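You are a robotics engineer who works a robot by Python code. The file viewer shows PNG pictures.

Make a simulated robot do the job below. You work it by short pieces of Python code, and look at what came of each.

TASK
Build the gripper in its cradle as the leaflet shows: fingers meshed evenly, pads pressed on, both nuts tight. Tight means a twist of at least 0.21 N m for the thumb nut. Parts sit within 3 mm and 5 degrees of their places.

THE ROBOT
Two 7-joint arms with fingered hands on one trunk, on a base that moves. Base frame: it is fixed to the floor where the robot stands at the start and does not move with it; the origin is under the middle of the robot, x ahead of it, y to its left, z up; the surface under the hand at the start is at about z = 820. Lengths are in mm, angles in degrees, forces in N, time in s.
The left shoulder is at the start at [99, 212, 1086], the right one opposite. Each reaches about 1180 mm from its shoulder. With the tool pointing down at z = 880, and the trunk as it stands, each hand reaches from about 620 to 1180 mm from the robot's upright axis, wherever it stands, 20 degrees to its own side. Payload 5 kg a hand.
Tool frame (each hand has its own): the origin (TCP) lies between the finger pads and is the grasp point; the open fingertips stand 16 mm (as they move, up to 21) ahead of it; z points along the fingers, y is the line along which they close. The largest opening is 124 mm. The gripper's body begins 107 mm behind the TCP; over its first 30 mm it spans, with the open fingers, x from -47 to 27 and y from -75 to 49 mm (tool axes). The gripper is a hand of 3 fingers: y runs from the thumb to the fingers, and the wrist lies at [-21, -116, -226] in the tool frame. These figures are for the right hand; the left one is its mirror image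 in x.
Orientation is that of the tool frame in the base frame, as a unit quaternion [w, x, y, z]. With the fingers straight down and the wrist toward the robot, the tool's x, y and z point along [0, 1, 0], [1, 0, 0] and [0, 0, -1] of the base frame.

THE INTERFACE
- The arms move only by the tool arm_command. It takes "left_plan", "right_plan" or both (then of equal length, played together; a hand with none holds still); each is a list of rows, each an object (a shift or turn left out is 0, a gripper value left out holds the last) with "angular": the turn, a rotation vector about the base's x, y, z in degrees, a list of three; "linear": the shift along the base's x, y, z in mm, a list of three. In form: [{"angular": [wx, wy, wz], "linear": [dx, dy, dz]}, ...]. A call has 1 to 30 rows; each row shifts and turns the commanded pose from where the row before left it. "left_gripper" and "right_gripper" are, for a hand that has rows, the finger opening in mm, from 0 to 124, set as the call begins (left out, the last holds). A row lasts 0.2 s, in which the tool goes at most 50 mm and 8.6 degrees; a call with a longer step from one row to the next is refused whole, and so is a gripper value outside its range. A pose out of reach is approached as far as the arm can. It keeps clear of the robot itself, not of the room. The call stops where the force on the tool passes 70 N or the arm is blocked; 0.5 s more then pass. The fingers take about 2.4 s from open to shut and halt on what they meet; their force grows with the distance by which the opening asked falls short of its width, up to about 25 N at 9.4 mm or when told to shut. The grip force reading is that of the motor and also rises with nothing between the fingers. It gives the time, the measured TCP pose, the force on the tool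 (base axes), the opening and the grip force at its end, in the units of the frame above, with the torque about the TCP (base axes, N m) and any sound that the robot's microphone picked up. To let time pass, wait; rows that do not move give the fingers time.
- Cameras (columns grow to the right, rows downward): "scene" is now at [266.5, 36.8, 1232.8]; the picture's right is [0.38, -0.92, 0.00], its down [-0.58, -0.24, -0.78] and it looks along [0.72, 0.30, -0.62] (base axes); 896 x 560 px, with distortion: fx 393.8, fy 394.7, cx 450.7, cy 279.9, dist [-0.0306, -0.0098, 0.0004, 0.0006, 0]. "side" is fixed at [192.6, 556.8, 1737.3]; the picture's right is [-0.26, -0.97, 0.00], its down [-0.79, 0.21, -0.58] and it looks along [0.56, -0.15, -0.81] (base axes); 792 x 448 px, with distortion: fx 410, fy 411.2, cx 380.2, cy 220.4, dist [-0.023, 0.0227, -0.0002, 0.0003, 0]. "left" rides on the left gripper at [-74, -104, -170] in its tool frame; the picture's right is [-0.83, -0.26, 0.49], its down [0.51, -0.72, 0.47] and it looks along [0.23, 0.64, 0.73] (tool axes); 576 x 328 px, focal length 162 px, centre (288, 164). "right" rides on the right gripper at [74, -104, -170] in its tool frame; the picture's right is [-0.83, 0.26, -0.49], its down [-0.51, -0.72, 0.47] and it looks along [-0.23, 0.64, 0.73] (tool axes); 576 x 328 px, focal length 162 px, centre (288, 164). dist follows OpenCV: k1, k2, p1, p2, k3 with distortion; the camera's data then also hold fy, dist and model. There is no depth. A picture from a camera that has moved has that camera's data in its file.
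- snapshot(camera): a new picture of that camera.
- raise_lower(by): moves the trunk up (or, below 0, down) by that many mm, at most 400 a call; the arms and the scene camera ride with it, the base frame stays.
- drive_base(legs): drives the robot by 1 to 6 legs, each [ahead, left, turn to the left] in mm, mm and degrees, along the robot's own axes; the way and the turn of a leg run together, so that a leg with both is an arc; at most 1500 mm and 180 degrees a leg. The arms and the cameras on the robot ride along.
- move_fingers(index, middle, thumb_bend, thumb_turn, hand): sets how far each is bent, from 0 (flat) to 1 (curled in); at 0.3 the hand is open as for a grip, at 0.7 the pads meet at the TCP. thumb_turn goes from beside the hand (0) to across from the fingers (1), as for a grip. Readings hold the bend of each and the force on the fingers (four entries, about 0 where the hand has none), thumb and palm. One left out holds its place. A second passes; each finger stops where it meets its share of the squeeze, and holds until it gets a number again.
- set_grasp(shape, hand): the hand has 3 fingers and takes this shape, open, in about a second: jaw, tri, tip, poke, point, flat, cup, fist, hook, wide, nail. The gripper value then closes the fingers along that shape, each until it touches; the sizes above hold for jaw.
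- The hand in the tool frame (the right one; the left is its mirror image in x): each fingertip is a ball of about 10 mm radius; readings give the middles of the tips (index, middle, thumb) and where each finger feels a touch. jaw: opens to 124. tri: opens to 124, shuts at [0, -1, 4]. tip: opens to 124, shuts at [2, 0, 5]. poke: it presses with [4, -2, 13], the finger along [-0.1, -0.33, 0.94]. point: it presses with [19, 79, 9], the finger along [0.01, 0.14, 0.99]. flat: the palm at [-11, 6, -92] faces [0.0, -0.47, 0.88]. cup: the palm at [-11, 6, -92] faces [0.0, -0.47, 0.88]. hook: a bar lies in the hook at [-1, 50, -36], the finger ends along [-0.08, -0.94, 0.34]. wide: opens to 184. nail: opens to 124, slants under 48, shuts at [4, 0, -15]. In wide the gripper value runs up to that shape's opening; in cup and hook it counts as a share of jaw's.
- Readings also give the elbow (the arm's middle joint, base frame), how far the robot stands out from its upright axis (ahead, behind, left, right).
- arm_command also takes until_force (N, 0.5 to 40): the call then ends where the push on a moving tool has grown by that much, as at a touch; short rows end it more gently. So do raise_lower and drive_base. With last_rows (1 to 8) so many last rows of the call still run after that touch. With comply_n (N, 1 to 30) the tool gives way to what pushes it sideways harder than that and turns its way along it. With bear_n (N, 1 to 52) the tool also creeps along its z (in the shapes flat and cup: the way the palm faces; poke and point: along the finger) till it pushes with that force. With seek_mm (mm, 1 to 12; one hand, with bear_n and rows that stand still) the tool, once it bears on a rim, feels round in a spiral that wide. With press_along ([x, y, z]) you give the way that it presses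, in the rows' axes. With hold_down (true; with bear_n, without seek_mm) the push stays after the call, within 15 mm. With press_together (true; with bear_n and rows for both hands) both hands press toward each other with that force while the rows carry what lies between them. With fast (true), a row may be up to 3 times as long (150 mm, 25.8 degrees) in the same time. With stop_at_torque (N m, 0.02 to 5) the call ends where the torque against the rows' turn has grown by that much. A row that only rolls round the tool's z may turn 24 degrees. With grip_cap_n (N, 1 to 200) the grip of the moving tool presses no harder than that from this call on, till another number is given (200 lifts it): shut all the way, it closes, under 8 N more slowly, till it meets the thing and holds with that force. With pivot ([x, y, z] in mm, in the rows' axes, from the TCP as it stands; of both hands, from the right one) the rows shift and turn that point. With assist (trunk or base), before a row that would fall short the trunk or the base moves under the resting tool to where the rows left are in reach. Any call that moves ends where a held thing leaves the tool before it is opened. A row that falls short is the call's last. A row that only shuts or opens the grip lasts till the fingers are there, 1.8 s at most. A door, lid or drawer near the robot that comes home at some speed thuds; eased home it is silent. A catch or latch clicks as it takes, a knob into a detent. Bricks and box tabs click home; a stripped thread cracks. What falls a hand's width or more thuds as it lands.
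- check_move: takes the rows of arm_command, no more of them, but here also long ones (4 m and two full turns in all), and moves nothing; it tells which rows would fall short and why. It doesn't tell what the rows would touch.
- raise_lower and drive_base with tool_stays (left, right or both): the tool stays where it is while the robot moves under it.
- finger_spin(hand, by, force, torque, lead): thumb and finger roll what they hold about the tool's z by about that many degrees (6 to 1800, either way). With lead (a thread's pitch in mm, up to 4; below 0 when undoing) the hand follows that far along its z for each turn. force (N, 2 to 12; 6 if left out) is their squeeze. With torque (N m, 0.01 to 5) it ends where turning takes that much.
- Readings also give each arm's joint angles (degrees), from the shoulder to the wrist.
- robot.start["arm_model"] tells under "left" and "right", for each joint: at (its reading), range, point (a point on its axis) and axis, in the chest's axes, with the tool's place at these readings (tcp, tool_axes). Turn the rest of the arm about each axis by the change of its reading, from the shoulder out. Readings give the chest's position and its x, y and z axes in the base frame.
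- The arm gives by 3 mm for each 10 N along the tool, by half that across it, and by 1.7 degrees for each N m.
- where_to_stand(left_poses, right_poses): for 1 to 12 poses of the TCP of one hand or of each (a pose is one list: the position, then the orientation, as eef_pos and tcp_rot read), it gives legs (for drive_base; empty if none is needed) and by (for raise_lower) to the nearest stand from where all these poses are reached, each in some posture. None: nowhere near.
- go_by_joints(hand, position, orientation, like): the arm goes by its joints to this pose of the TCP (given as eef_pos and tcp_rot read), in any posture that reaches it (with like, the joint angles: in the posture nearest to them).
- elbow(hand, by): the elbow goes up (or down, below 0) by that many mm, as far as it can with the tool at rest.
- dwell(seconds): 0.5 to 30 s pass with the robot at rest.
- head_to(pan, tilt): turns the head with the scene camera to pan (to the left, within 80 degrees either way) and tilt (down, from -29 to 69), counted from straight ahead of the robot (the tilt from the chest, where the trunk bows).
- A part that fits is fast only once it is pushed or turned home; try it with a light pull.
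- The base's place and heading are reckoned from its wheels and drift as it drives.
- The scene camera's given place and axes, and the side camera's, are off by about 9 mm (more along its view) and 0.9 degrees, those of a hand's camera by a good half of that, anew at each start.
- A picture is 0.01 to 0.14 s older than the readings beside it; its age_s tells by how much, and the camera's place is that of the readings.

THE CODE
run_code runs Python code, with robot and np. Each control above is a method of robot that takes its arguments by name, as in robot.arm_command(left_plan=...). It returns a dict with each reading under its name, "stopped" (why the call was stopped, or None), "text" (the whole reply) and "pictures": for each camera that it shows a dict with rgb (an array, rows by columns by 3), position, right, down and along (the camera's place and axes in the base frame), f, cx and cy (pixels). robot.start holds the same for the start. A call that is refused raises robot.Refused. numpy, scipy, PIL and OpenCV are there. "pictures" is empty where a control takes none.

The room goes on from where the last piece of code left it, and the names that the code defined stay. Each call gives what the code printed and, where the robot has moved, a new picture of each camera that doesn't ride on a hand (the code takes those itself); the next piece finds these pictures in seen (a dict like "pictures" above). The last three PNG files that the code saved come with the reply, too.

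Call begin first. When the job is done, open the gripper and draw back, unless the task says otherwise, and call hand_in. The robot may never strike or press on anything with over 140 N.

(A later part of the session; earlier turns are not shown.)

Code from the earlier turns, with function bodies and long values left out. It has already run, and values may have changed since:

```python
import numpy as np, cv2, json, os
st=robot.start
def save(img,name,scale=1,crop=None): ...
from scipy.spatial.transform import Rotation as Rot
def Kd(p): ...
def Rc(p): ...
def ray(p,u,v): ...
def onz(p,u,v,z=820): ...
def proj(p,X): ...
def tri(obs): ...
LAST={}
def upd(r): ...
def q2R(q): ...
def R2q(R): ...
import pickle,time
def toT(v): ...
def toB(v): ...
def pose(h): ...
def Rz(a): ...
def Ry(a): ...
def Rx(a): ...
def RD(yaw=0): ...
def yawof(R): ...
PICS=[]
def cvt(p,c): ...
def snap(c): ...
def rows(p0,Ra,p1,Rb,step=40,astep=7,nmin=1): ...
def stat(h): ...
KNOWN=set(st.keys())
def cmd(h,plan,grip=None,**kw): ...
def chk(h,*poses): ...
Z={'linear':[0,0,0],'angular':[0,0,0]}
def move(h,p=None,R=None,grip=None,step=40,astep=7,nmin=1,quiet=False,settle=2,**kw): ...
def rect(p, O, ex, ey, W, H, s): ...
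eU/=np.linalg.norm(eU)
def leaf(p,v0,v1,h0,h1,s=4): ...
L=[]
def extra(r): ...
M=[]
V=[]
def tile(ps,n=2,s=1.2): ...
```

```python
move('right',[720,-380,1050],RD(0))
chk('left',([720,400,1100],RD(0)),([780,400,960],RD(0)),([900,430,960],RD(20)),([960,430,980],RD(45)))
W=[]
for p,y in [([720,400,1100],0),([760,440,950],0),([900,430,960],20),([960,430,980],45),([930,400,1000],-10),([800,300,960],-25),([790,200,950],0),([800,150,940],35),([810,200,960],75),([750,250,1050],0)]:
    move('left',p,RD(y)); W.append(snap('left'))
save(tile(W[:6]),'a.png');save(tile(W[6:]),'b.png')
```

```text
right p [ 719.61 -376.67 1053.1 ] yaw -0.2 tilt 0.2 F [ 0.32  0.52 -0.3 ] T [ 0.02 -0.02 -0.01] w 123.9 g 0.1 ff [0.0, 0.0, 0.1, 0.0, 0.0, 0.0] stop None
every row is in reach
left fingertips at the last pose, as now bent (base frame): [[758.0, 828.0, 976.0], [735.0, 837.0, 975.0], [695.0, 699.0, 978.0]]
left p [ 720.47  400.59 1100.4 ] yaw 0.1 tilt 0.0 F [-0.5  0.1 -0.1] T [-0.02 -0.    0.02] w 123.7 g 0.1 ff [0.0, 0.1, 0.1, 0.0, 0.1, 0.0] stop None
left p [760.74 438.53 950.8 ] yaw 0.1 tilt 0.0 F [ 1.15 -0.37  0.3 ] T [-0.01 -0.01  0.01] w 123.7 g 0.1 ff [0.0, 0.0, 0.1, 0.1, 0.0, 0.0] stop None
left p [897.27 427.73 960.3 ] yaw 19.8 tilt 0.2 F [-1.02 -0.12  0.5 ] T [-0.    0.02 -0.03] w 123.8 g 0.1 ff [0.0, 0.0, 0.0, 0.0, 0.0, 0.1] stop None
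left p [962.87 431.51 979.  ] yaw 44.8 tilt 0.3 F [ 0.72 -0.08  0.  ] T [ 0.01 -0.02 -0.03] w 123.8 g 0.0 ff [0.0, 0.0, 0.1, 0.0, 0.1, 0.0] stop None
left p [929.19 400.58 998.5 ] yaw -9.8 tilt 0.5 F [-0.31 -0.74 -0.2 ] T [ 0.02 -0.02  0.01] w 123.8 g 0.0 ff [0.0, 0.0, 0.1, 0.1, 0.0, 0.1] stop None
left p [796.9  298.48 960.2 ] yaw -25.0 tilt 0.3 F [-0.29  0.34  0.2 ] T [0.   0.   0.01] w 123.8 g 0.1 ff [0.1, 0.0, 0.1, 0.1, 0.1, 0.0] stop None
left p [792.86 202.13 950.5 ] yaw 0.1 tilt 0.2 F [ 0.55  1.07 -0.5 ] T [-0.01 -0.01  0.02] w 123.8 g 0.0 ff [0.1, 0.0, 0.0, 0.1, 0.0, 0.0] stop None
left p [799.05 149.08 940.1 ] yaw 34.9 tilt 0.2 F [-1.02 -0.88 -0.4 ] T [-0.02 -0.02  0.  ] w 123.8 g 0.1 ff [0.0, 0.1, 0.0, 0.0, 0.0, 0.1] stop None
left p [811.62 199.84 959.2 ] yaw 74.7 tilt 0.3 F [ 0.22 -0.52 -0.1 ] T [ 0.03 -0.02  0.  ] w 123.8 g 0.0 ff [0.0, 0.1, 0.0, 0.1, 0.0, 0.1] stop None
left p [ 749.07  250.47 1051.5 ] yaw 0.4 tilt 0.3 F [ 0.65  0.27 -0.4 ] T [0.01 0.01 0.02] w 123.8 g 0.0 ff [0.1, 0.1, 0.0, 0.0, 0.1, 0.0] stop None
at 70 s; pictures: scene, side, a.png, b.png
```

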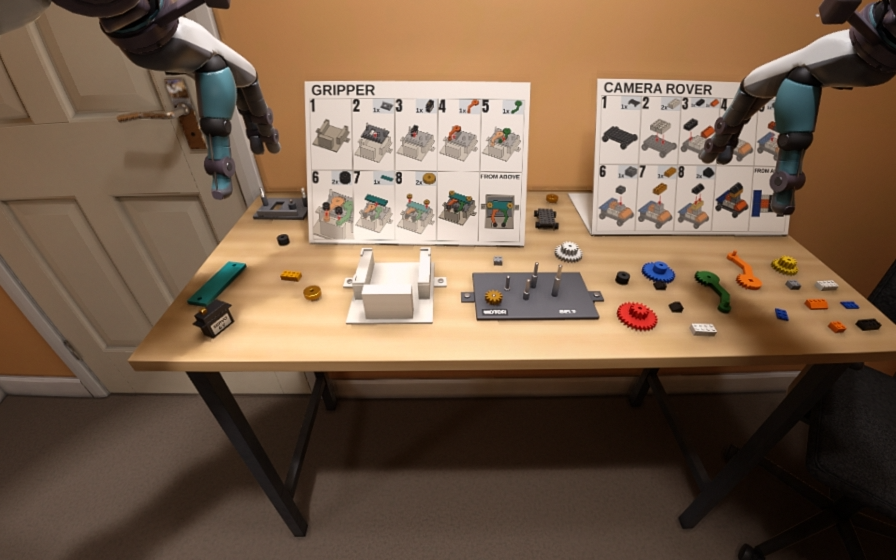

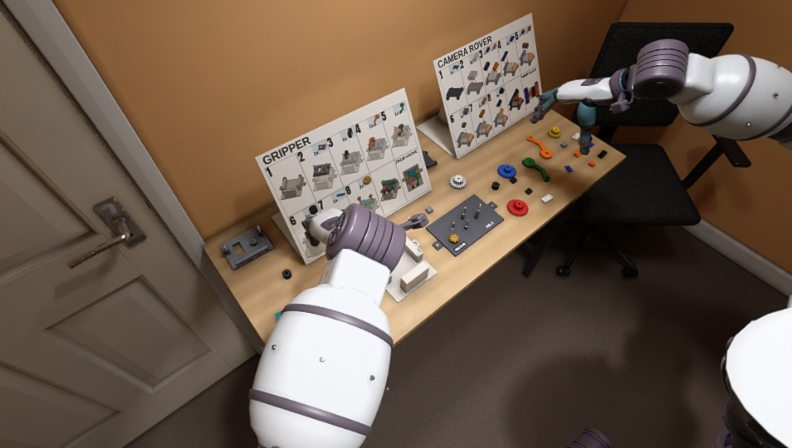

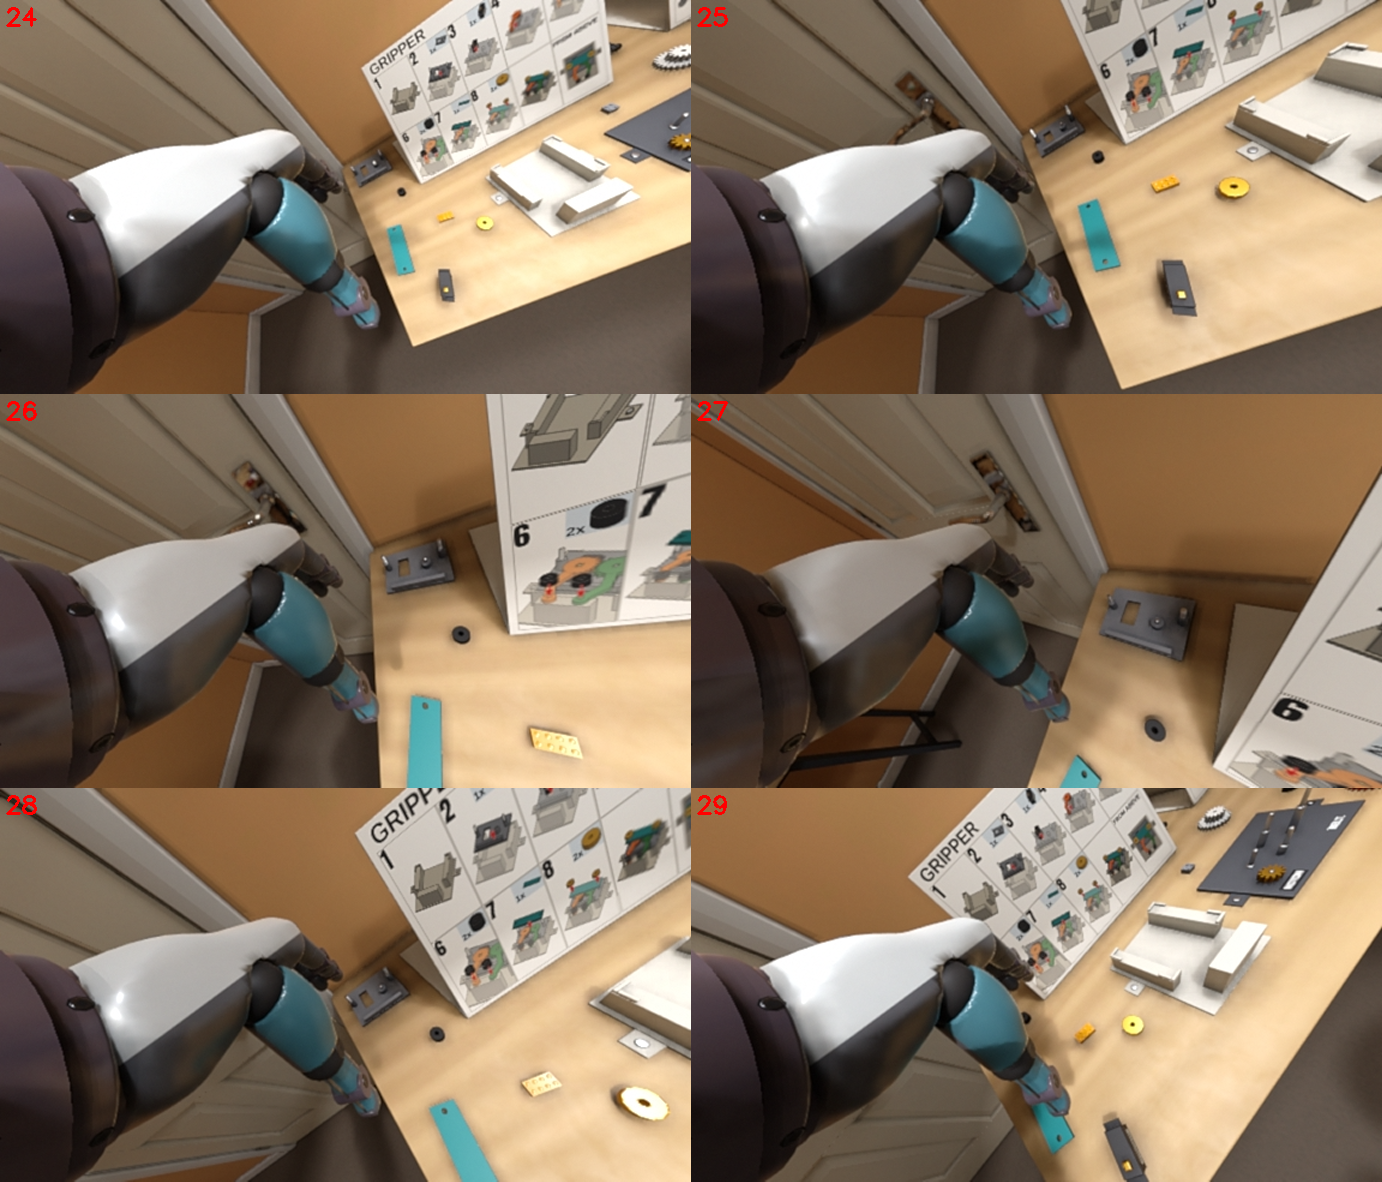

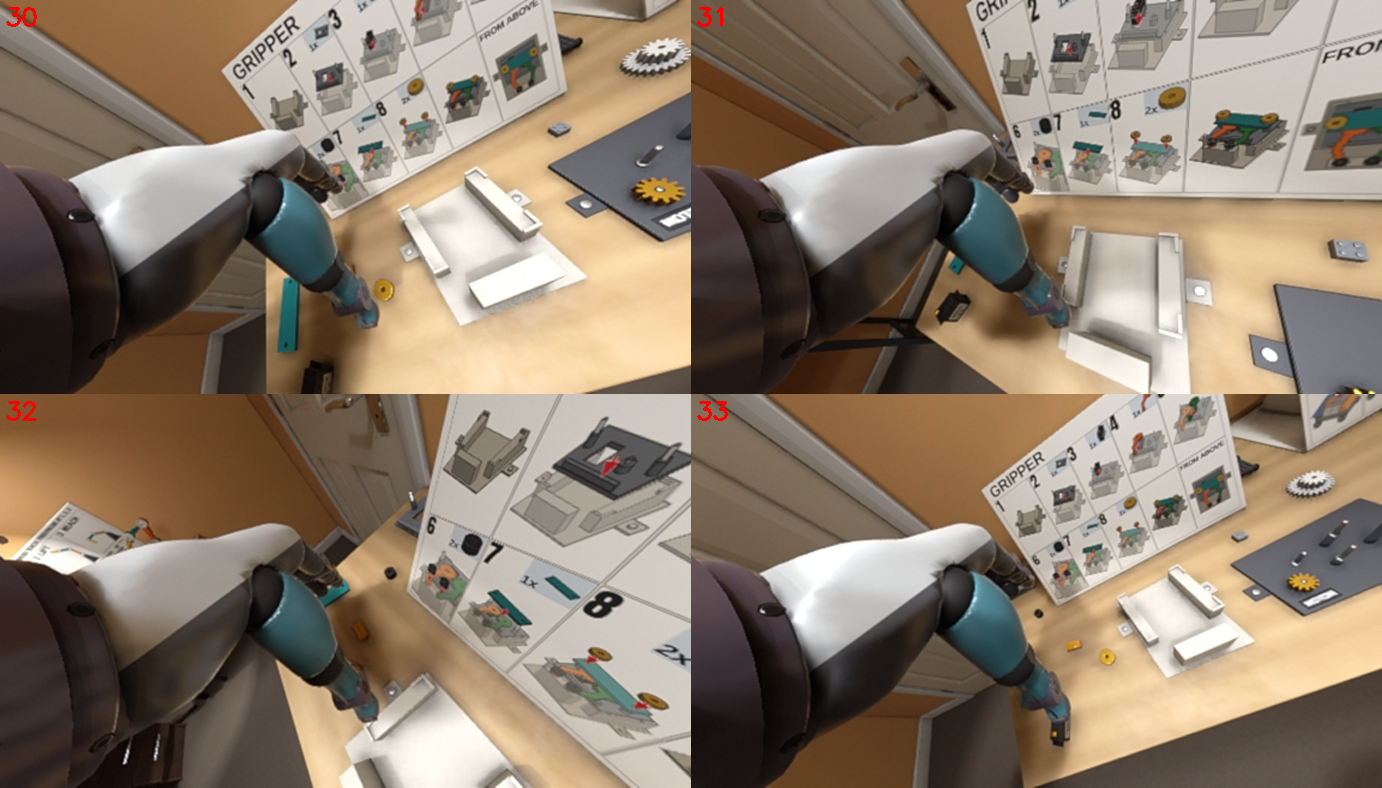

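```python
from scipy.optimize import least_squares
from scipy.sparse import lil_matrix
s1=snap('scene'); d1=snap('side')
CAL={c:np.zeros(6) for c in('left','right','scene','side')}
def ortho(M):
    U,_,Vt=np.linalg.svd(M); return U@Vt
def cal(p,x=None):
    if 'raw' in p: p=p['raw']
    if x is None: x=CAL[p['cam']]
    R=ortho(Rc(p)); q=dict(p); q['raw']=p
    q['position']=p['position']+R@x[:3]
    R2=R@Rot.from_rotvec(np.radians(x[3:6])).as_matrix()
    q['right'],q['down'],q['along']=R2.T
    return q
# hand masks
def handmask(c):
    ims=np.array([p['rgb'] for p in PICS if p['cam']==c]).astype(float)
    m=np.zeros((328,576),np.uint8)
    poly=np.array([(288,150),(325,112),(345,104),(440,120),(515,148),(576,130),(576,328),(465,328),(465,285),(410,260),(370,210),(325,240),(300,262),(268,272),(258,258),(268,228),(298,195),(312,170),(292,168)])
    if c=='left': poly=np.c_[576-poly[:,0],poly[:,1]]
    cv2.fillPoly(m,[poly.astype(np.int32)],255)
    return cv2.dilate(m,np.ones((9,9),np.uint8))
HM={c:handmask(c) for c in('left','right')}
def patch(p,X,ex,ey,size,s):
    O=np.array(X)-np.array(ex)*size/2-np.array(ey)*size/2
    im=rect(p,O,ex,ey,size,size,s)
    return im
def visible(p,X,ex,ey,size):
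    C=np.array([X+np.array(ex)*a*size/2+np.array(ey)*b*size/2 for a in(-1,0,1) for b in(-1,0,1)])
    if (((C-p['position'])@p['along'])<10).any(): return 0
    uv=proj(p,C);H,Wd=p['rgb'].shape[:2]
    if (uv<2).any() or (uv[:,0]>Wd-3).any() or (uv[:,1]>H-3).any(): return 0
    if p['cam'] in HM and HM[p['cam']][uv[:,1].astype(int),uv[:,0].astype(int)].any(): return 0
    J=np.array([uv[7]-uv[1],uv[5]-uv[3]])/size
    return np.linalg.svd(J)[1][1]
def match(pref,p,X,ex,ey,size,marg,s=2):
    a=patch(pref,X,ex,ey,size,s);b=patch(p,X,ex,ey,size+2*marg,s)
    a=cv2.GaussianBlur(a,(0,0),1.5);b=cv2.GaussianBlur(b,(0,0),1.5)
    c=cv2.matchTemplate(b,a,cv2.TM_CCOEFF_NORMED)
    _,mx,_,(x,y)=cv2.minMaxLoc(c)
    if x in(0,c.shape[1]-1) or y in(0,c.shape[0]-1): return None,0
    dx=.5*(c[y,x-1]-c[y,x+1])/(c[y,x-1]-2*c[y,x]+c[y,x+1]);dy=.5*(c[y-1,x]-c[y+1,x])/(c[y-1,x]-2*c[y,x]+c[y+1,x])
    return X+np.array(ex)*((x+dx)/s-marg)+np.array(ey)*((y+dy)/s-marg),mx
save(rect(s1,[1150,450,826],[0,-1,0],[-1,0,0],1150,550,1.2),'a.png')
save(np.vstack([leaf(s1,300,-750,-10,310,1.3),leaf(d1,300,-750,-10,310,1.3)]),'b.png')
```

```text
at 70 s; pictures: a.png, b.png
```

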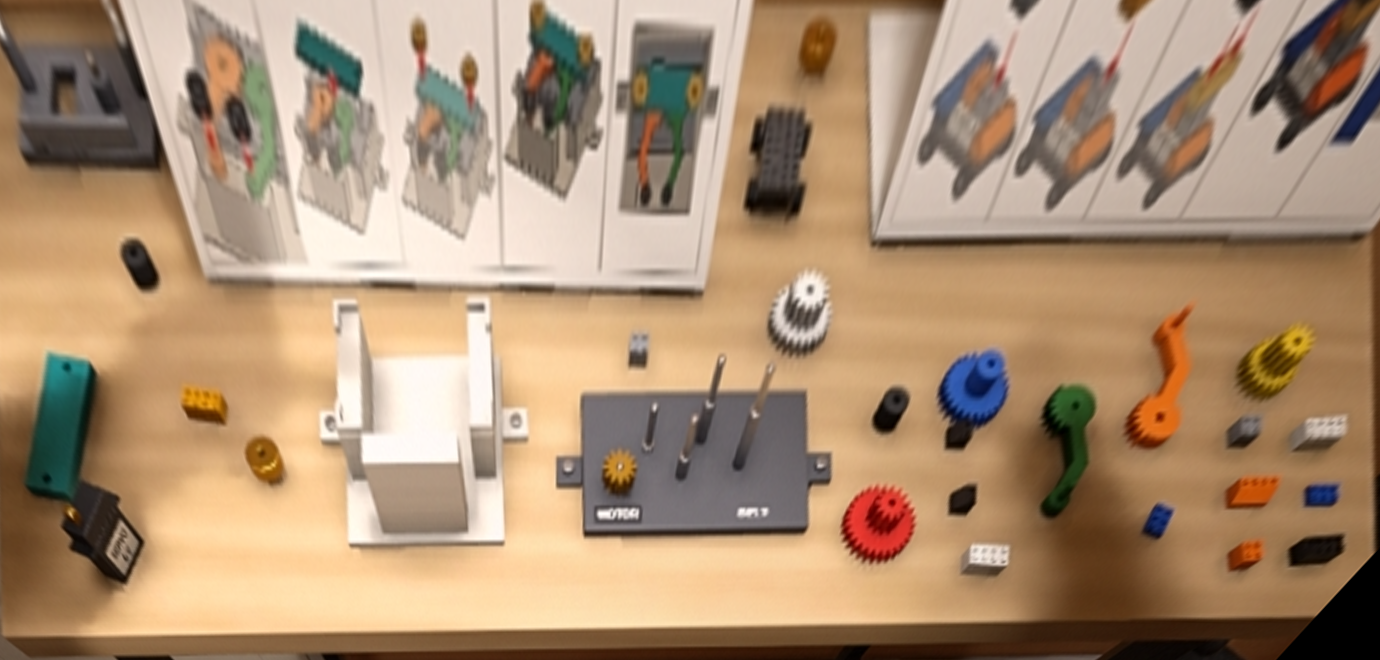

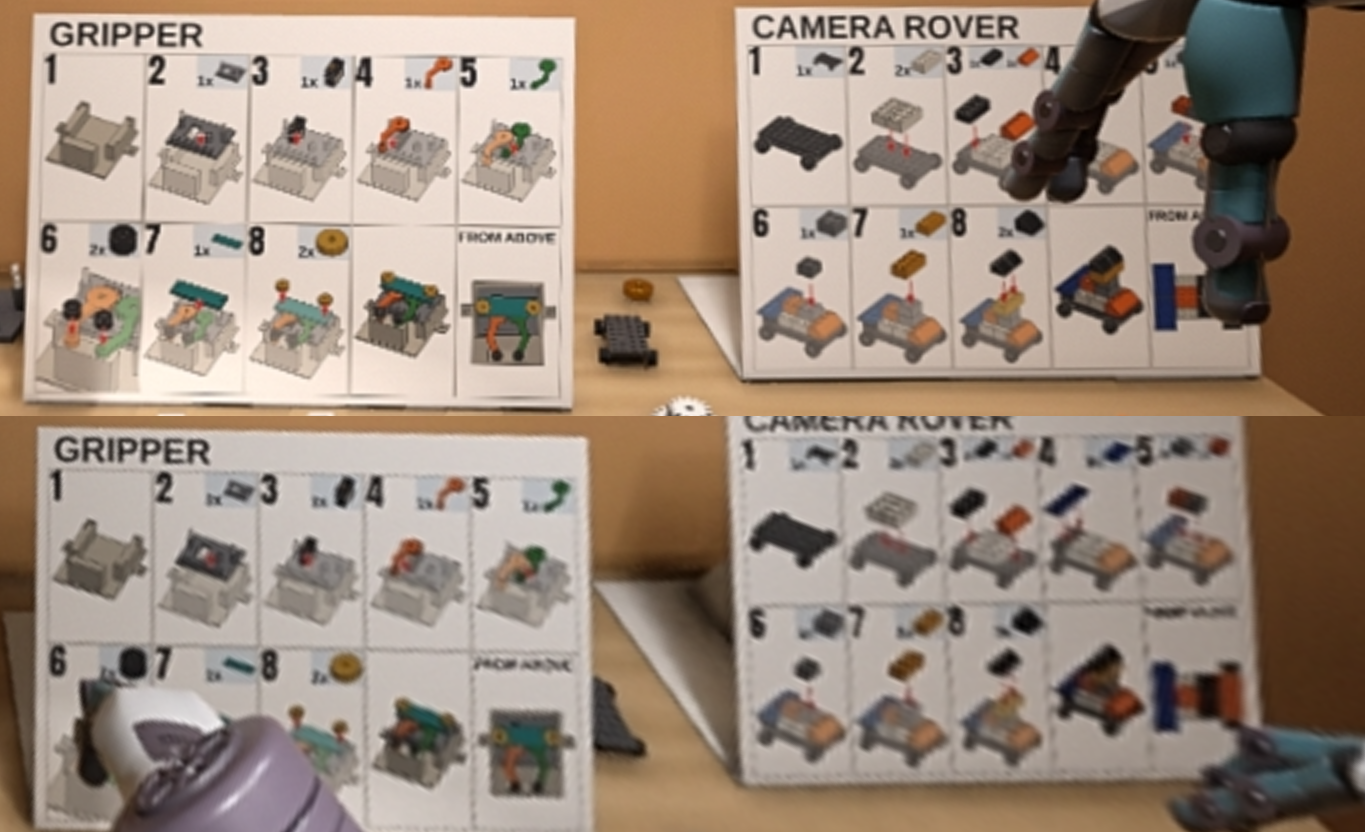

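```python
dS=cvt(st['pictures']['side'],'side')
def L1pt(px,py,u0=925): # from b.png top row, via scene ray to plane
    X=np.array([925,300-px/1.3,820])+eU*(310-py/1.3)
    o=s1['position'];r=X-o;n=np.array([eU[2],0,-eU[0]])
    return o+r*((np.array([u0,0,820])-o)@n)/(r@n)
F=[]
for px,py in [(75,35),(125,35),(175,35),(60,72),(150,72),(225,75),(255,72),(335,75),(365,72),(435,75),(470,72),(540,75),(95,145),(195,140),(295,135),(400,138),(505,145),(55,240),(120,243),(152,240),(220,245),(258,240),(325,245),(490,238),(535,238),(90,315),(195,305),(285,300),(320,305),(400,290),(400,330),(490,310),(520,335)]:
    F.append(dict(X=L1pt(px,py),ex=np.array([0,-1,0.]),ey=-eU,size=30))
for px,py in [(775,28),(850,28),(930,28),(990,28),(757,62),(825,62),(857,62),(925,62),(955,62),(800,142),(897,115),(972,110),(760,222),(828,225),(860,222),(930,225),(958,222),(1025,222),(810,268),(908,265),(1005,263),(800,325),(900,325),(1000,325),(1100,285)]:
    F.append(dict(X=L1pt(px,py,957),ex=np.array([0,-1,0.]),ey=-eU,size=30))
def Tpt(px,py,z):
    X=np.array([1150-py/1.2,450-px/1.2,826]);o=s1['position'];r=X-o
    return o+r*(z-o[2])/r[2]
for px,py,z,sz in [(617,514,826,34),(752,512,826,30),(568,467,826,26),(821,463,826,26),(514,420,825,24),(330,422,825,20),(68,367,824,28),(47,476,824,26),(987,555,829,36),(204,399,829,36),(1158,520,823,30),(1075,405,827,44),(1159,418,827,44),(263,455,832,34),(638,343,829,22),(620,467,834,30),(1321,493,823,30)]:
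    F.append(dict(X=Tpt(px,py,z),ex=np.array([0,-1,0.]),ey=np.array([-1,0,0.]),size=sz))
IM=[p for p in PICS if p['cam'] in HM]+[s1,dS]
def gather(marg,ref_best=False,thr=0.75):
    OBS=[]
    CI=[cal(p) for p in IM]
    for i,f in enumerate(F):
        vis=[visible(p,f['X'],f['ex'],f['ey'],f['size']+4) for p in CI]
        k=len(IM)-2
        if ref_best: k=int(np.argmax(vis))
        for j,p in enumerate(CI):
            if vis[j]<0.3: continue
            if j==k: Y,sc=f['X'],1
            else: Y,sc=match(CI[k],p,f['X'],f['ex'],f['ey'],f['size'],marg)
            if sc>thr: OBS.append((i,j,*proj(p,Y)[0]))
    return OBS
cams=['left','right','scene','side']
def BA(OBS,perimg=True):
    O=np.array(OBS);fi=O[:,0].astype(int);ji=O[:,1].astype(int)
    nF=len(F);nI=len(IM)
    x0=np.r_[np.concatenate([CAL[c] for c in cams]),np.concatenate([f['X'] for f in F]),np.zeros(6*nI)]
    X00=x0[24:24+3*nF].copy()
    def res(x):
        X=x[24:24+3*nF].reshape(-1,3);r=np.zeros((len(O),2));e=x[24+3*nF:].reshape(-1,6)
        for j,p in enumerate(IM):
            m=ji==j
            if m.any():
                c=cams.index(p['cam']); r[m]=proj(cal(p,x[6*c:6*c+6]+e[j]),X[fi[m]])-O[m,2:]
        return np.r_[r.ravel()/0.3,(x[:24].reshape(4,6)/[6,6,6,.7,.7,.7]).ravel(),(x[24:24+3*nF]-X00)/50,(e/[.3,.3,.3,.08,.08,.08]).ravel()]
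    Sp=lil_matrix((2*len(O)+len(x0),len(x0)))
    for n,(i,j) in enumerate(zip(fi,ji)):
        c=cams.index(IM[j]['cam'])
        Sp[2*n:2*n+2,6*c:6*c+6]=1;Sp[2*n:2*n+2,24+3*i:27+3*i]=1;Sp[2*n:2*n+2,24+3*nF+6*j:30+3*nF+6*j]=1
    for n in range(len(x0)): Sp[2*len(O)+n,n]=1
    from scipy.optimize._numdiff import approx_derivative,group_columns
    g=group_columns(Sp.tocsr());x=x0.copy()
    for it in range(12):
        r=res(x);J=approx_derivative(res,x,method='2-point',abs_step=1e-4,sparsity=(Sp.tocsr(),g)).toarray()
        w=np.ones(len(r));e=np.hypot(r[0:2*len(O):2],r[1:2*len(O):2]);cc=8 if it<3 else 2.5
        w[:2*len(O)]=np.repeat(1/(1+(e/cc)**2),2)
        H=J.T@(J*w[:,None]);x=x-np.linalg.solve(H,J.T@(w*r))
    sd=np.sqrt(np.diag(np.linalg.inv(H)))
    for c,n in enumerate(cams): CAL[n]=x[6*c:6*c+6];print(n,CAL[n],sd[6*c:6*c+6])
    for i,f in enumerate(F): f['X']=x[24+3*i:27+3*i]
    print(len(O),'median px',np.median(e)*.3,'90%',np.percentile(e,90)*.3)
    return x[24+3*nF:].reshape(-1,6)
t=time.time()
OBS=gather(20);E=BA(OBS);print(time.time()-t)
OBS=gather(5,True,0.8);E=BA(OBS);print(time.time()-t)
print(E.std(0)); 
for f in F[-17:]: print(f['X'])
```

```text
left [-3.31  4.62  3.1   0.35  0.44 -0.46] [1.42 1.37 2.02 0.08 0.08 0.07]
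right [ 0.61  2.17 -1.05 -0.81 -0.12 -0.54] [1.4  1.35 2.01 0.07 0.08 0.06]
scene [  9.53  -2.06 -11.32  -0.51   0.43   0.04] [1.07 2.5  1.75 0.14 0.11 0.09]
side [-1.85  2.    3.19  0.31  0.52  0.13] [3.96 3.53 2.45 0.2  0.23 0.12]
379 median px 0.08295073855710879 90% 0.36053482125768255
11.211800575256348
left [-3.11  4.74  2.5   0.46  0.36 -0.43] [1.37 1.34 2.01 0.06 0.06 0.05]
right [-0.42  2.91 -1.7  -0.7   0.08 -0.45] [1.37 1.3  1.99 0.04 0.05 0.04]
scene [  8.96  -1.18 -11.66  -0.39   0.48   0.07] [1.08 2.56 1.76 0.15 0.1  0.09]
side [0.48 3.2  2.25 0.39 0.41 0.22] [3.99 3.52 2.48 0.2  0.23 0.12]
559 median px 0.08198615311402334 90% 0.20258997986939095
18.94095754623413
[0.21 0.21 0.25 0.07 0.07 0.04]
[717.93 -80.36 823.75]
[ 715.27 -192.46  828.51]
[756.97 -36.41 822.2 ]
[ 759.14 -250.68  826.16]
[795.58   8.15 824.24]
[792.97 161.73 826.02]
[838.38 379.37 826.67]
[753.59 405.27 826.77]
[ 676.74 -388.1   830.2 ]
[814.39 268.68 828.33]
[ 714.16 -542.72  822.49]
[ 806.65 -468.39  825.81]
[ 800.48 -513.85  827.  ]
[759.85 215.57 830.57]
[854.31 -96.18 827.84]
[738.07 -78.85 839.9 ]
[ 741.11 -655.76  822.77]
at 70 s; pictures: none, as the robot has not moved
```

```python
def ok(h,p,R):
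    p0,Ra=pose(h)
    r=robot.check_move(**{h+'_plan':rows(p0,Ra,p,R,4000,170)})
    g='every row is in reach' in r['text']
    if not g: print(r['text'].split('\n')[0])
    return g
N=[]
for p,R in [([800,250,1000],Ry(-35)@RD(20)),([780,300,980],Rx(35)@RD(20)),([780,150,980],Rx(-30)@RD(20)),([760,220,980],Ry(20)@RD(30)),([720,400,1080],RD(0))]:
    if ok('left',p,R): move('left',p,R);N.append(snap('left'))
for p,R in [([800,-200,1000],Ry(-35)@RD(-20)),([780,-150,980],Rx(-35)@RD(-20)),([780,-50,980],Rx(30)@RD(-20)),([760,-100,980],Ry(20)@RD(-30)),([720,-380,1050],RD(0))]:
    if ok('right',p,R): move('right',p,R);N.append(snap('right'))
IM=IM[:-2]+N+IM[-2:]
OBS=gather(5,True,0.8);E=BA(OBS)
print(E.std(0)); print(E[-12:])
for f in F[-17:]: print(f['X'])
save(tile(N,3,0.8),'a.png')
```

```text
left p [802.53 249.56 999.4 ] yaw 24.2 tilt 35.3 F [-0.2  0.3  0.4] T [0. 0. 0.] w 123.8 g 0.1 ff [0.0, 0.0, 0.0, 0.1, 0.0, 0.0] stop None
left p [779.1  298.41 981.1 ] yaw 16.3 tilt 35.2 F [0.31 1.28 0.1 ] T [-0.   -0.03 -0.01] w 123.8 g 0.0 ff [0.0, 0.0, 0.0, 0.2, 0.1, 0.0] stop None
left p [781.24 151.83 980.2 ] yaw 17.5 tilt 30.0 F [ 0.62 -1.12 -0.4 ] T [0.01 0.02 0.03] w 123.8 g 0.0 ff [0.0, 0.1, 0.0, 0.1, 0.0, 0.0] stop None
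left p [757.07 219.19 980.1 ] yaw 31.5 tilt 20.0 F [ 1.08 -0.02 -0.2 ] T [-0.01 -0.02  0.02] w 123.8 g 0.1 ff [0.0, 0.0, 0.1, 0.0, 0.0, 0.0] stop None
left p [ 721.41  399.98 1080.  ] yaw -0.0 tilt 0.3 F [-0.66  0.49  0.4 ] T [0.01 0.02 0.02] w 123.8 g 0.1 ff [0.1, 0.1, 0.1, 0.1, 0.1, 0.1] stop None
right p [ 803.58 -199.64  999.1 ] yaw -24.0 tilt 34.9 F [ 0.25 -0.43  0.2 ] T [-0.04  0.02 -0.01] w 123.9 g 0.1 ff [0.0, 0.1, 0.0, 0.0, 0.0, 0.1] stop None
right p [ 780.33 -153.24  979.8 ] yaw -16.4 tilt 34.9 F [0.21 0.24 0.2 ] T [ 0.02 -0.04  0.  ] w 123.9 g 0.1 ff [0.0, 0.0, 0.0, 0.0, 0.0, 0.1] stop None
right p [779.66 -47.9  980.9 ] yaw -17.4 tilt 29.9 F [ 0.73 -0.85  0.3 ] T [-0.01 -0.02 -0.04] w 123.9 g 0.0 ff [0.1, 0.0, 0.0, 0.0, 0.1, 0.1] stop None
right p [ 759.78 -101.91  979.7 ] yaw -31.5 tilt 19.9 F [-0.07  0.35 -0.2 ] T [ 0.02  0.   -0.01] w 123.9 g 0.0 ff [0.0, 0.0, 0.0, 0.0, 0.0, 0.0] stop None
right p [ 719.41 -376.37 1050.7 ] yaw -0.0 tilt 0.3 F [ 0.04  0.09 -0.7 ] T [-0.02 -0.01  0.02] w 123.9 g 0.1 ff [0.0, 0.0, 0.1, 0.0, 0.1, 0.0] stop None
left [-3.29  4.57  2.26  0.46  0.34 -0.43] [0.3  0.33 0.3  0.05 0.04 0.04]
right [-0.19  3.1  -1.8  -0.66  0.05 -0.46] [0.24 0.24 0.28 0.03 0.04 0.03]
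scene [  9.15  -0.54 -11.21  -0.33   0.47   0.05] [0.91 1.29 0.64 0.12 0.1  0.09]
side [0.46 3.11 2.15 0.38 0.41 0.23] [3.92 3.24 1.35 0.19 0.22 0.11]
814 median px 0.09004642974261175 90% 0.22417394706163787
[0.23 0.22 0.29 0.07 0.07 0.04]
[[-0.28 -0.16 -0.1   0.06 -0.01 -0.07]
 [ 0.21 -0.26  0.13  0.09  0.06  0.01]
 [-0.15 -0.02 -0.29 -0.01 -0.02  0.01]
 [-0.36  0.    0.05  0.01 -0.11 -0.04]
 [ 0.13 -0.04  0.09  0.01 -0.04  0.04]
 [ 0.16  0.02  0.21 -0.02  0.12 -0.04]
 [ 0.08  0.12 -0.32 -0.04 -0.03 -0.  ]
 [ 0.07 -0.1   0.39  0.07 -0.03 -0.02]
 [ 0.02  0.45 -0.66 -0.04 -0.04 -0.03]
 [ 0.42  0.28 -0.51  0.04  0.04 -0.05]
 [ 0.02 -0.   -0.03 -0.    0.01  0.  ]
 [ 0.    0.01  0.01  0.01  0.01  0.  ]]
[717.02 -78.33 828.06]
[ 715.92 -192.49  828.64]
[755.9  -36.01 823.57]
[ 758.88 -249.14  825.97]
[795.39   8.49 823.85]
[794.41 161.61 823.76]
[838.04 379.14 827.22]
[752.63 405.15 827.62]
[ 677.18 -387.42  830.3 ]
[814.57 268.05 828.74]
[ 714.77 -542.2   822.29]
[ 807.43 -467.71  825.62]
[ 800.93 -513.31  827.18]
[760.06 215.61 830.6 ]
[853.91 -94.32 828.94]
[737.53 -78.83 839.81]
[ 740.38 -655.86  822.68]
at 93 s; pictures: scene, side, a.png
```

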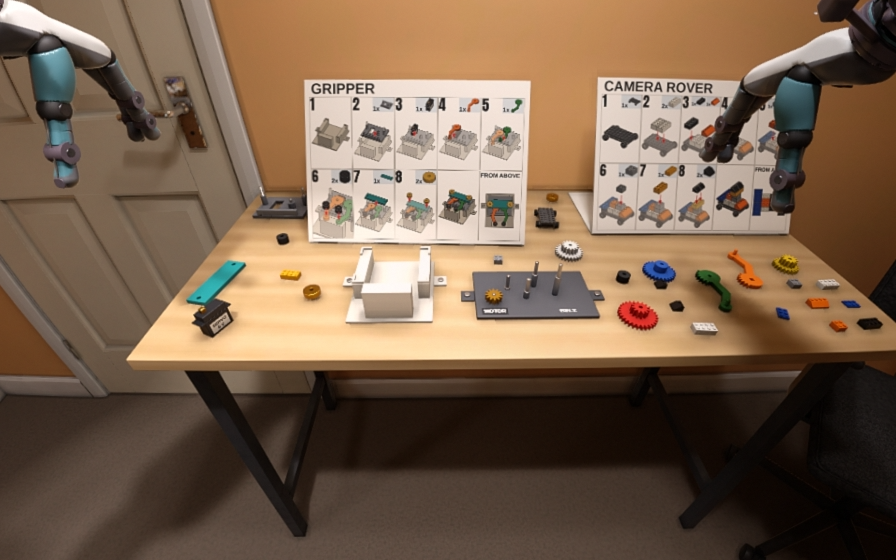

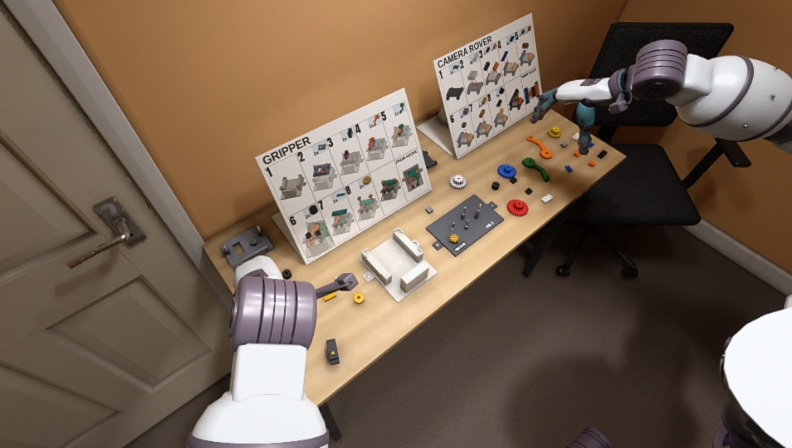

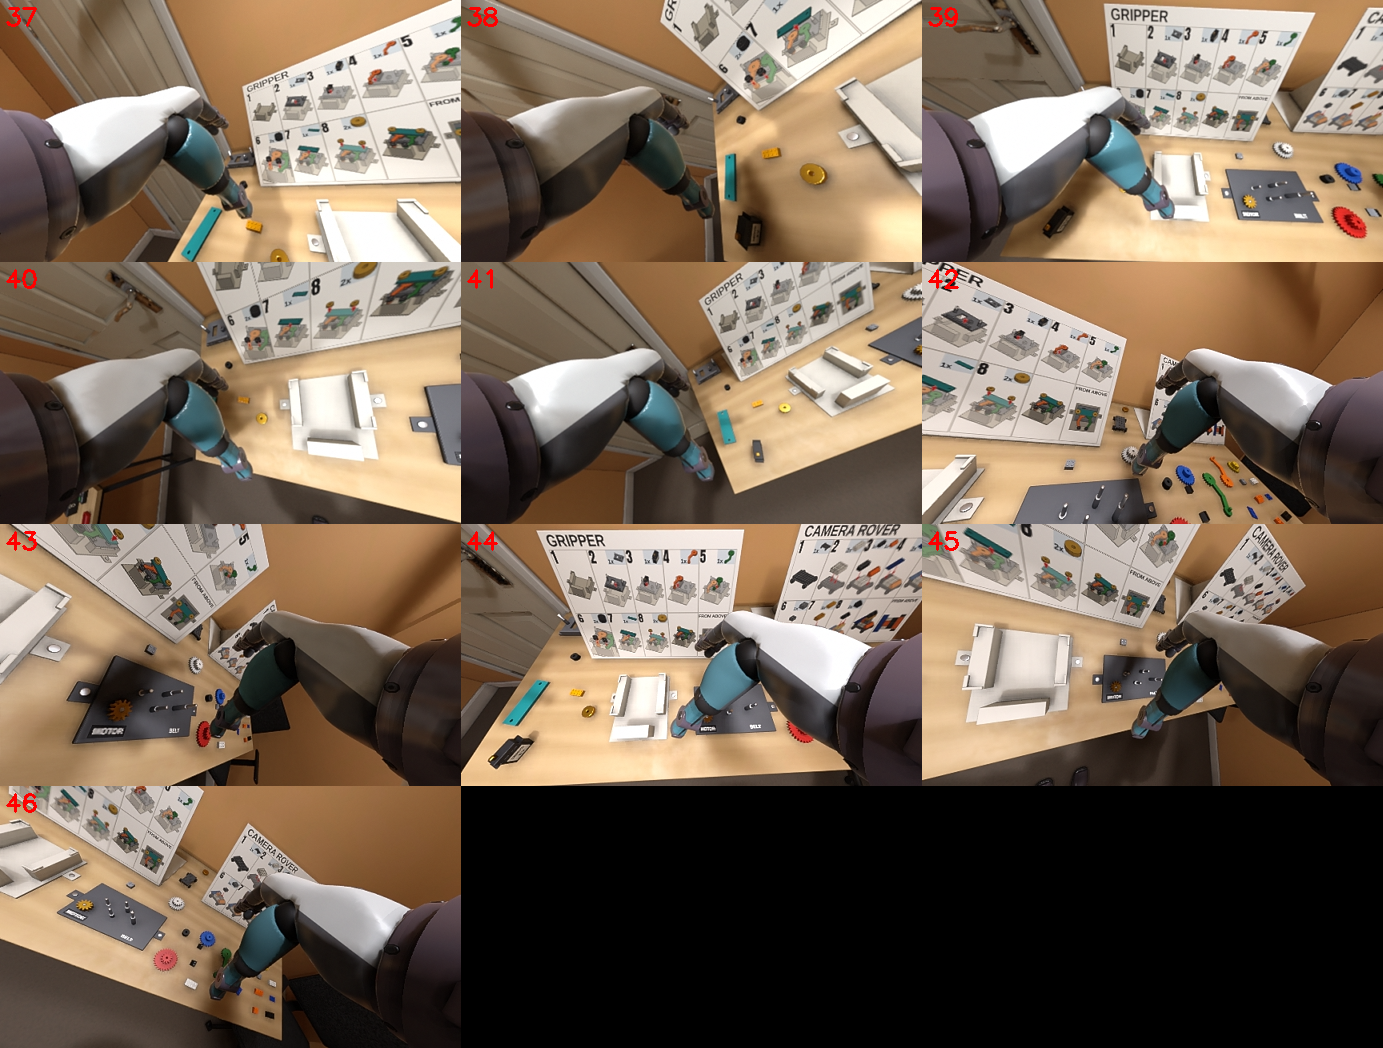

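```python
pickle.dump((CAL,),open('cal.pkl','wb'))
def snap(c): return cal(cvt(robot.snapshot(camera=c)['pictures'][c],c))
def P(i): return cal(PICS[i])
def top(p,cu,cv_,z,H,Wd=None,s=5,g=10,gain=1,marks=(),gam=1):
    if isinstance(p,int): p=P(p)
    if Wd is None: Wd=H
    u1=cu+H/2;v1=cv_+Wd/2
    im=rect(p,[u1,v1,z],[0,-1,0],[-1,0,0],Wd,H,s)
    im=np.clip(255*(im/255.*gain)**gam,0,255).astype(np.uint8).copy()
    for u in range(int(np.ceil((u1-H)/g))*g,int(u1)+1,g):
        y=int(round((u1-u)*s-.5)); cv2.putText(im,str(u),(0,y+4),0,0.35,(0,0,255),1)
        for v in range(int(np.ceil((v1-Wd)/g))*g,int(v1)+1,g):
            x=int(round((v1-v)*s-.5)); cv2.drawMarker(im,(x,y),(0,0,255),0,3,1)
    for v in range(int(np.ceil((v1-Wd)/g))*g,int(v1)+1,g if g*s>=30 else 2*g):
        x=int(round((v1-v)*s-.5)); cv2.putText(im,str(v),(x-10,im.shape[0]-3),0,0.35,(0,0,255),1)
    for m in marks:
        c=(int(round(((v1-m[1])*s-.5)*16)),int(round(((u1-m[0])*s-.5)*16)))
        if len(m)>2 and m[2]>0: cv2.circle(im,c,int(m[2]*s*16),(255,0,255),1,cv2.LINE_AA,4)
        cv2.drawMarker(im,(c[0]//16,c[1]//16),(255,0,255),0,7,1)
    cv2.putText(im,'%d z%.1f'%(p['id'],z),(30,14),0,0.5,(255,0,0),1)
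    return im
def grid(ims,n):
    ims=list(ims)
    while len(ims)%n: ims.append(ims[0]*0)
    return np.vstack([np.hstack(ims[i:i+n]) for i in range(0,len(ims),n)])
save(grid([top(i,785,85,860,170,160,4,gam=2) for i in (20,21,45,40)],2),'a.png')
save(grid([top(i,1065,360,828,130,160,4,gam=.7) for i in (26,27,28,36)],2),'b.png')
```

```text
at 93 s; pictures: a.png, b.png
```

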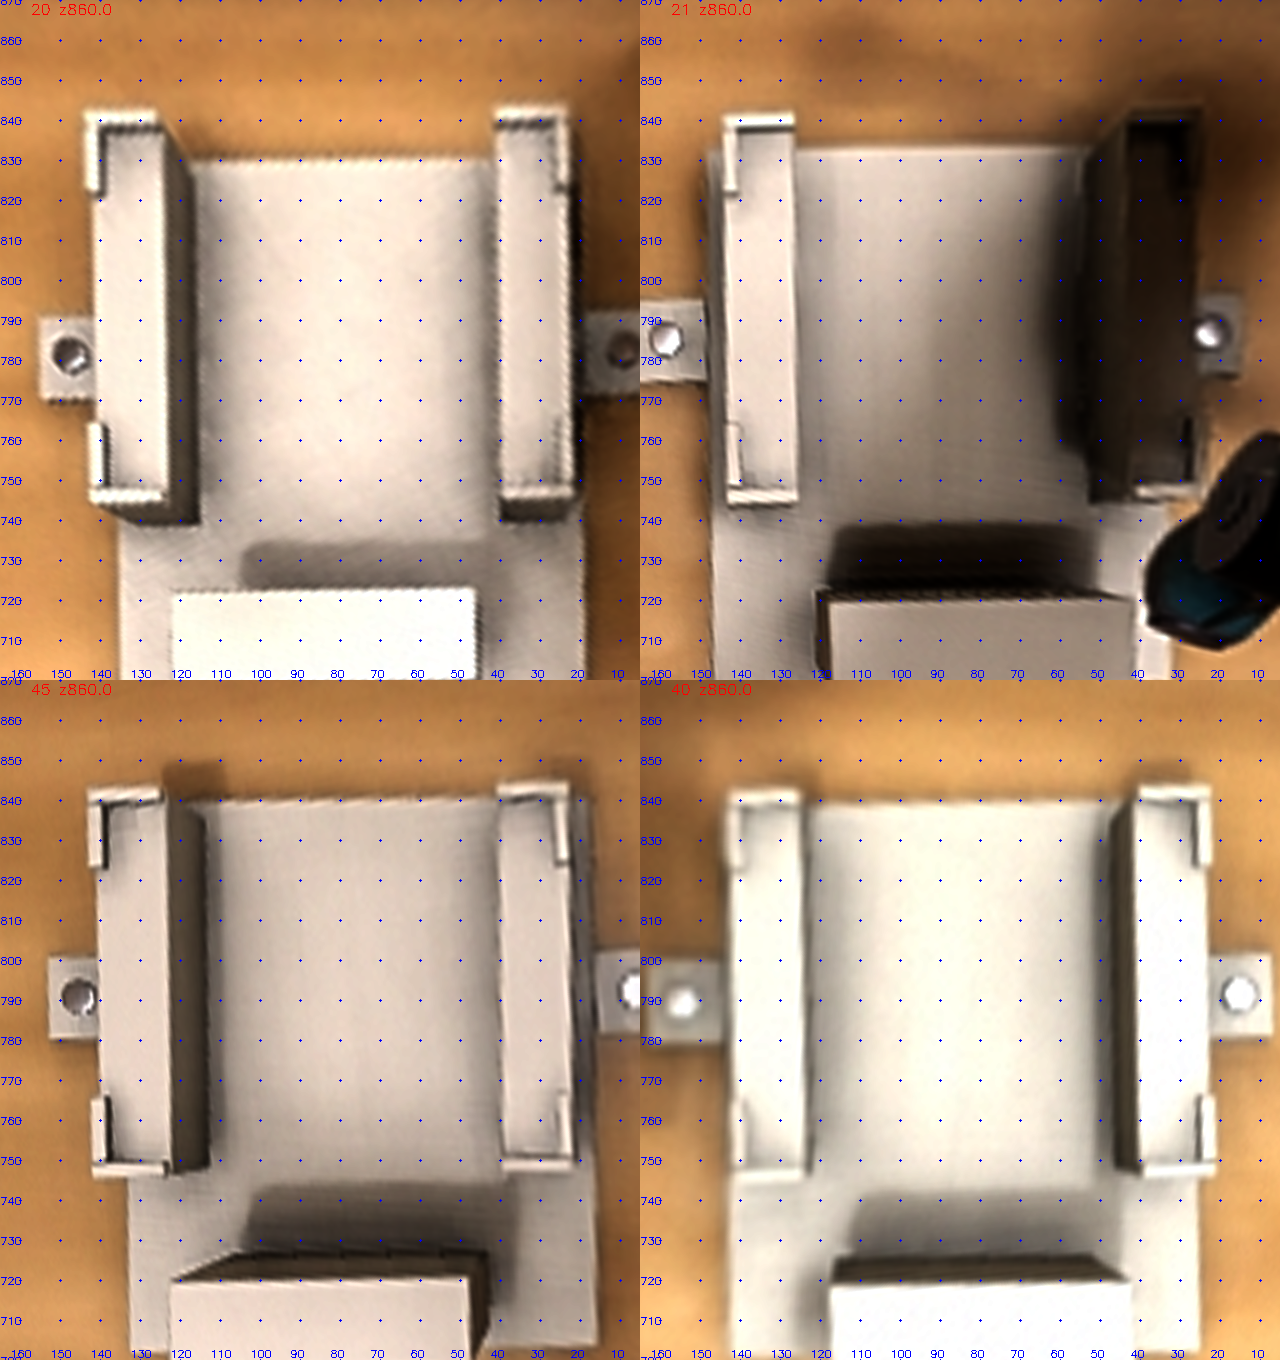

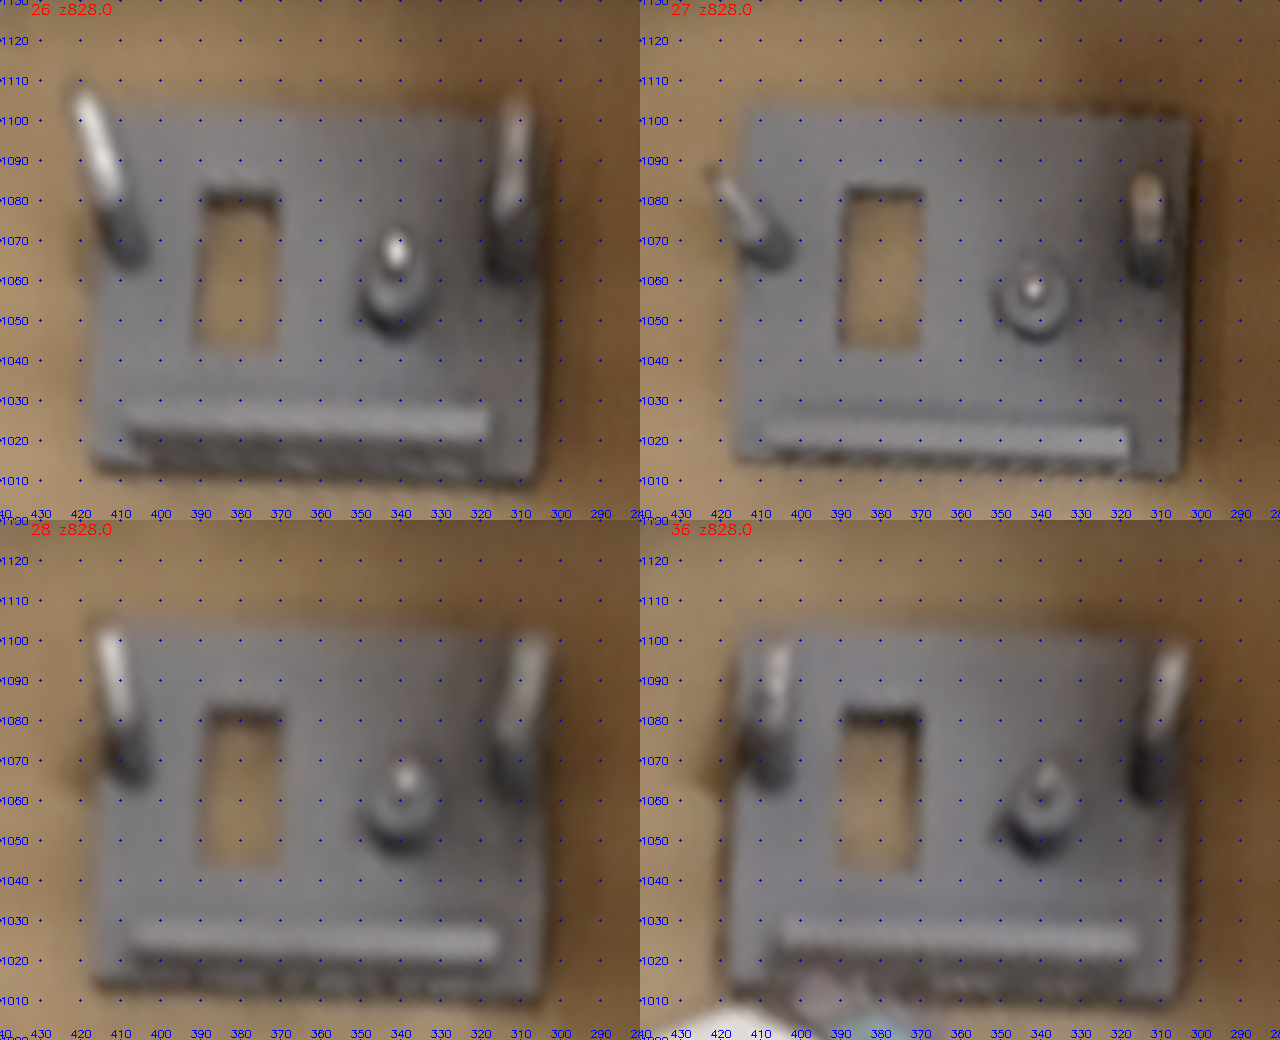

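```python
p=[600,-60,1130];R=RD(70)
if ok('right',p,R): move('right',p,R)
def grip(h,w,n=1,**kw):
    return cmd(h,[Z]*n,w,**kw)
ims=[]
for sh,ws in [('jaw',[100,60,20,0]),('tri',[60,20,0]),('tip',[60,20,0]),('nail',[60,48,40,30,20,10,0])]:
    upd(robot.set_grasp(shape=sh,hand='right'))
    for w in ws:
        grip('right',w,3); print(sh,w,LAST['right_width'],LAST['right_fingertips'],LAST['right_bend'],LAST['right_grasp_force'])
        if (sh,w) in[('jaw',100),('jaw',20),('tri',20),('tip',20),('nail',48),('nail',30),('nail',10),('nail',0)]:
            s=snap('scene');pp,RR=pose('right')
            im=rect(s,pp-RR[:,1]*-70-RR[:,2]*60,-RR[:,1],RR[:,2],140,90,4).copy();cv2.putText(im,sh+str(w),(5,20),0,.7,(255,0,0),2)
            cv2.drawMarker(im,(280,240),(255,0,0),0,15,1);ims.append(im)
save(grid(ims,2),'a.png')
```

```text
right p [ 600.88  -62.08 1130.6 ] yaw 69.7 tilt 0.0 F [-0.52  1.08  0.8 ] T [-0.01 -0.03  0.02] w 123.9 g 0.0 ff [0.0, 0.0, 0.0, 0.0, 0.0, 0.1] stop None
jaw 100 99.2 [[7.7, 58.4, 5.2], [-14.7, 60.3, 5.1], [0.1, -61.4, 2.3]] [0.38, 0.38, 0.38, 0.98] 0.1
jaw 60 59.3 [[7.9, 39.0, 4.8], [-14.9, 39.0, 5.3], [0.2, -40.9, 2.9]] [0.51, 0.51, 0.51, 1.0] 0.1
jaw 20 19.9 [[8.1, 19.7, 4.9], [-14.8, 18.6, 5.0], [0.5, -21.3, 3.0]] [0.63, 0.64, 0.63, 1.0] 0.1
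jaw 0 0.0 [[6.8, 4.7, 4.9], [-15.9, 2.1, 1.7], [-0.6, -6.1, 1.6]] [0.71, 0.72, 0.72, 1.0] 24.9
tri 60 59.8 [[12.4, 38.5, 5.1], [-12.0, 40.3, 5.2], [0.0, -40.2, 3.5]] [0.51, 0.51, 0.51, 1.0] 0.1
tri 20 20.9 [[11.6, 19.4, 5.3], [-12.0, 20.9, 5.5], [0.5, -21.7, 2.5]] [0.64, 0.64, 0.63, 1.0] 0.1
tri 0 0.0 [[12.0, 4.6, 5.6], [-12.2, 2.8, 3.8], [0.2, -5.2, 1.9]] [0.71, 0.71, 0.71, 1.0] 24.8
tip 60 59.6 [[0.1, 39.3, 5.3], [-13.8, -4.2, -56.7], [-0.5, -41.2, 4.4]] [0.5, 0.93, 0.51, 1.0] 0.0
tip 20 19.5 [[1.8, 20.1, 4.1], [-13.4, -4.4, -56.3], [-0.2, -21.1, 3.3]] [0.62, 0.93, 0.64, 1.0] 0.1
tip 0 0.0 [[3.8, 5.3, 4.5], [-12.6, -4.6, -62.4], [-1.7, -8.8, 3.0]] [0.69, 0.96, 0.7, 1.0] 24.9
nail 60 28.7 [[1.6, 31.4, -2.4], [-12.1, -4.6, -65.1], [2.1, -31.2, -6.2]] [0.6, 0.97, 0.5, 1.0] 0.0
nail 48 48.4 [[2.8, 33.7, -14.3], [-13.1, -3.8, -56.7], [3.1, -34.8, -16.3]] [0.64, 0.93, 0.44, 1.0] 0.1
nail 40 40.0 [[3.4, 29.8, -15.1], [-12.7, -4.6, -55.8], [3.7, -29.7, -16.9]] [0.68, 0.93, 0.5, 1.0] 0.1
nail 30 29.9 [[4.0, 25.3, -15.6], [-13.2, -4.5, -56.6], [2.8, -25.5, -16.2]] [0.71, 0.93, 0.5, 1.0] 0.1
nail 20 19.3 [[4.8, 20.7, -13.3], [-13.2, -4.5, -56.6], [2.1, -21.5, -16.7]] [0.72, 0.93, 0.5, 1.0] 0.0
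nail 10 9.1 [[4.8, 15.0, -13.6], [-13.2, -4.5, -56.6], [2.2, -15.6, -18.2]] [0.73, 0.93, 0.5, 1.0] 0.1
nail 0 0.0 [[6.7, 6.6, -14.2], [-13.2, -3.8, -64.4], [1.8, -6.9, -16.4]] [0.76, 0.97, 0.56, 1.0] 24.6
at 131 s; pictures: scene, side, a.png
```

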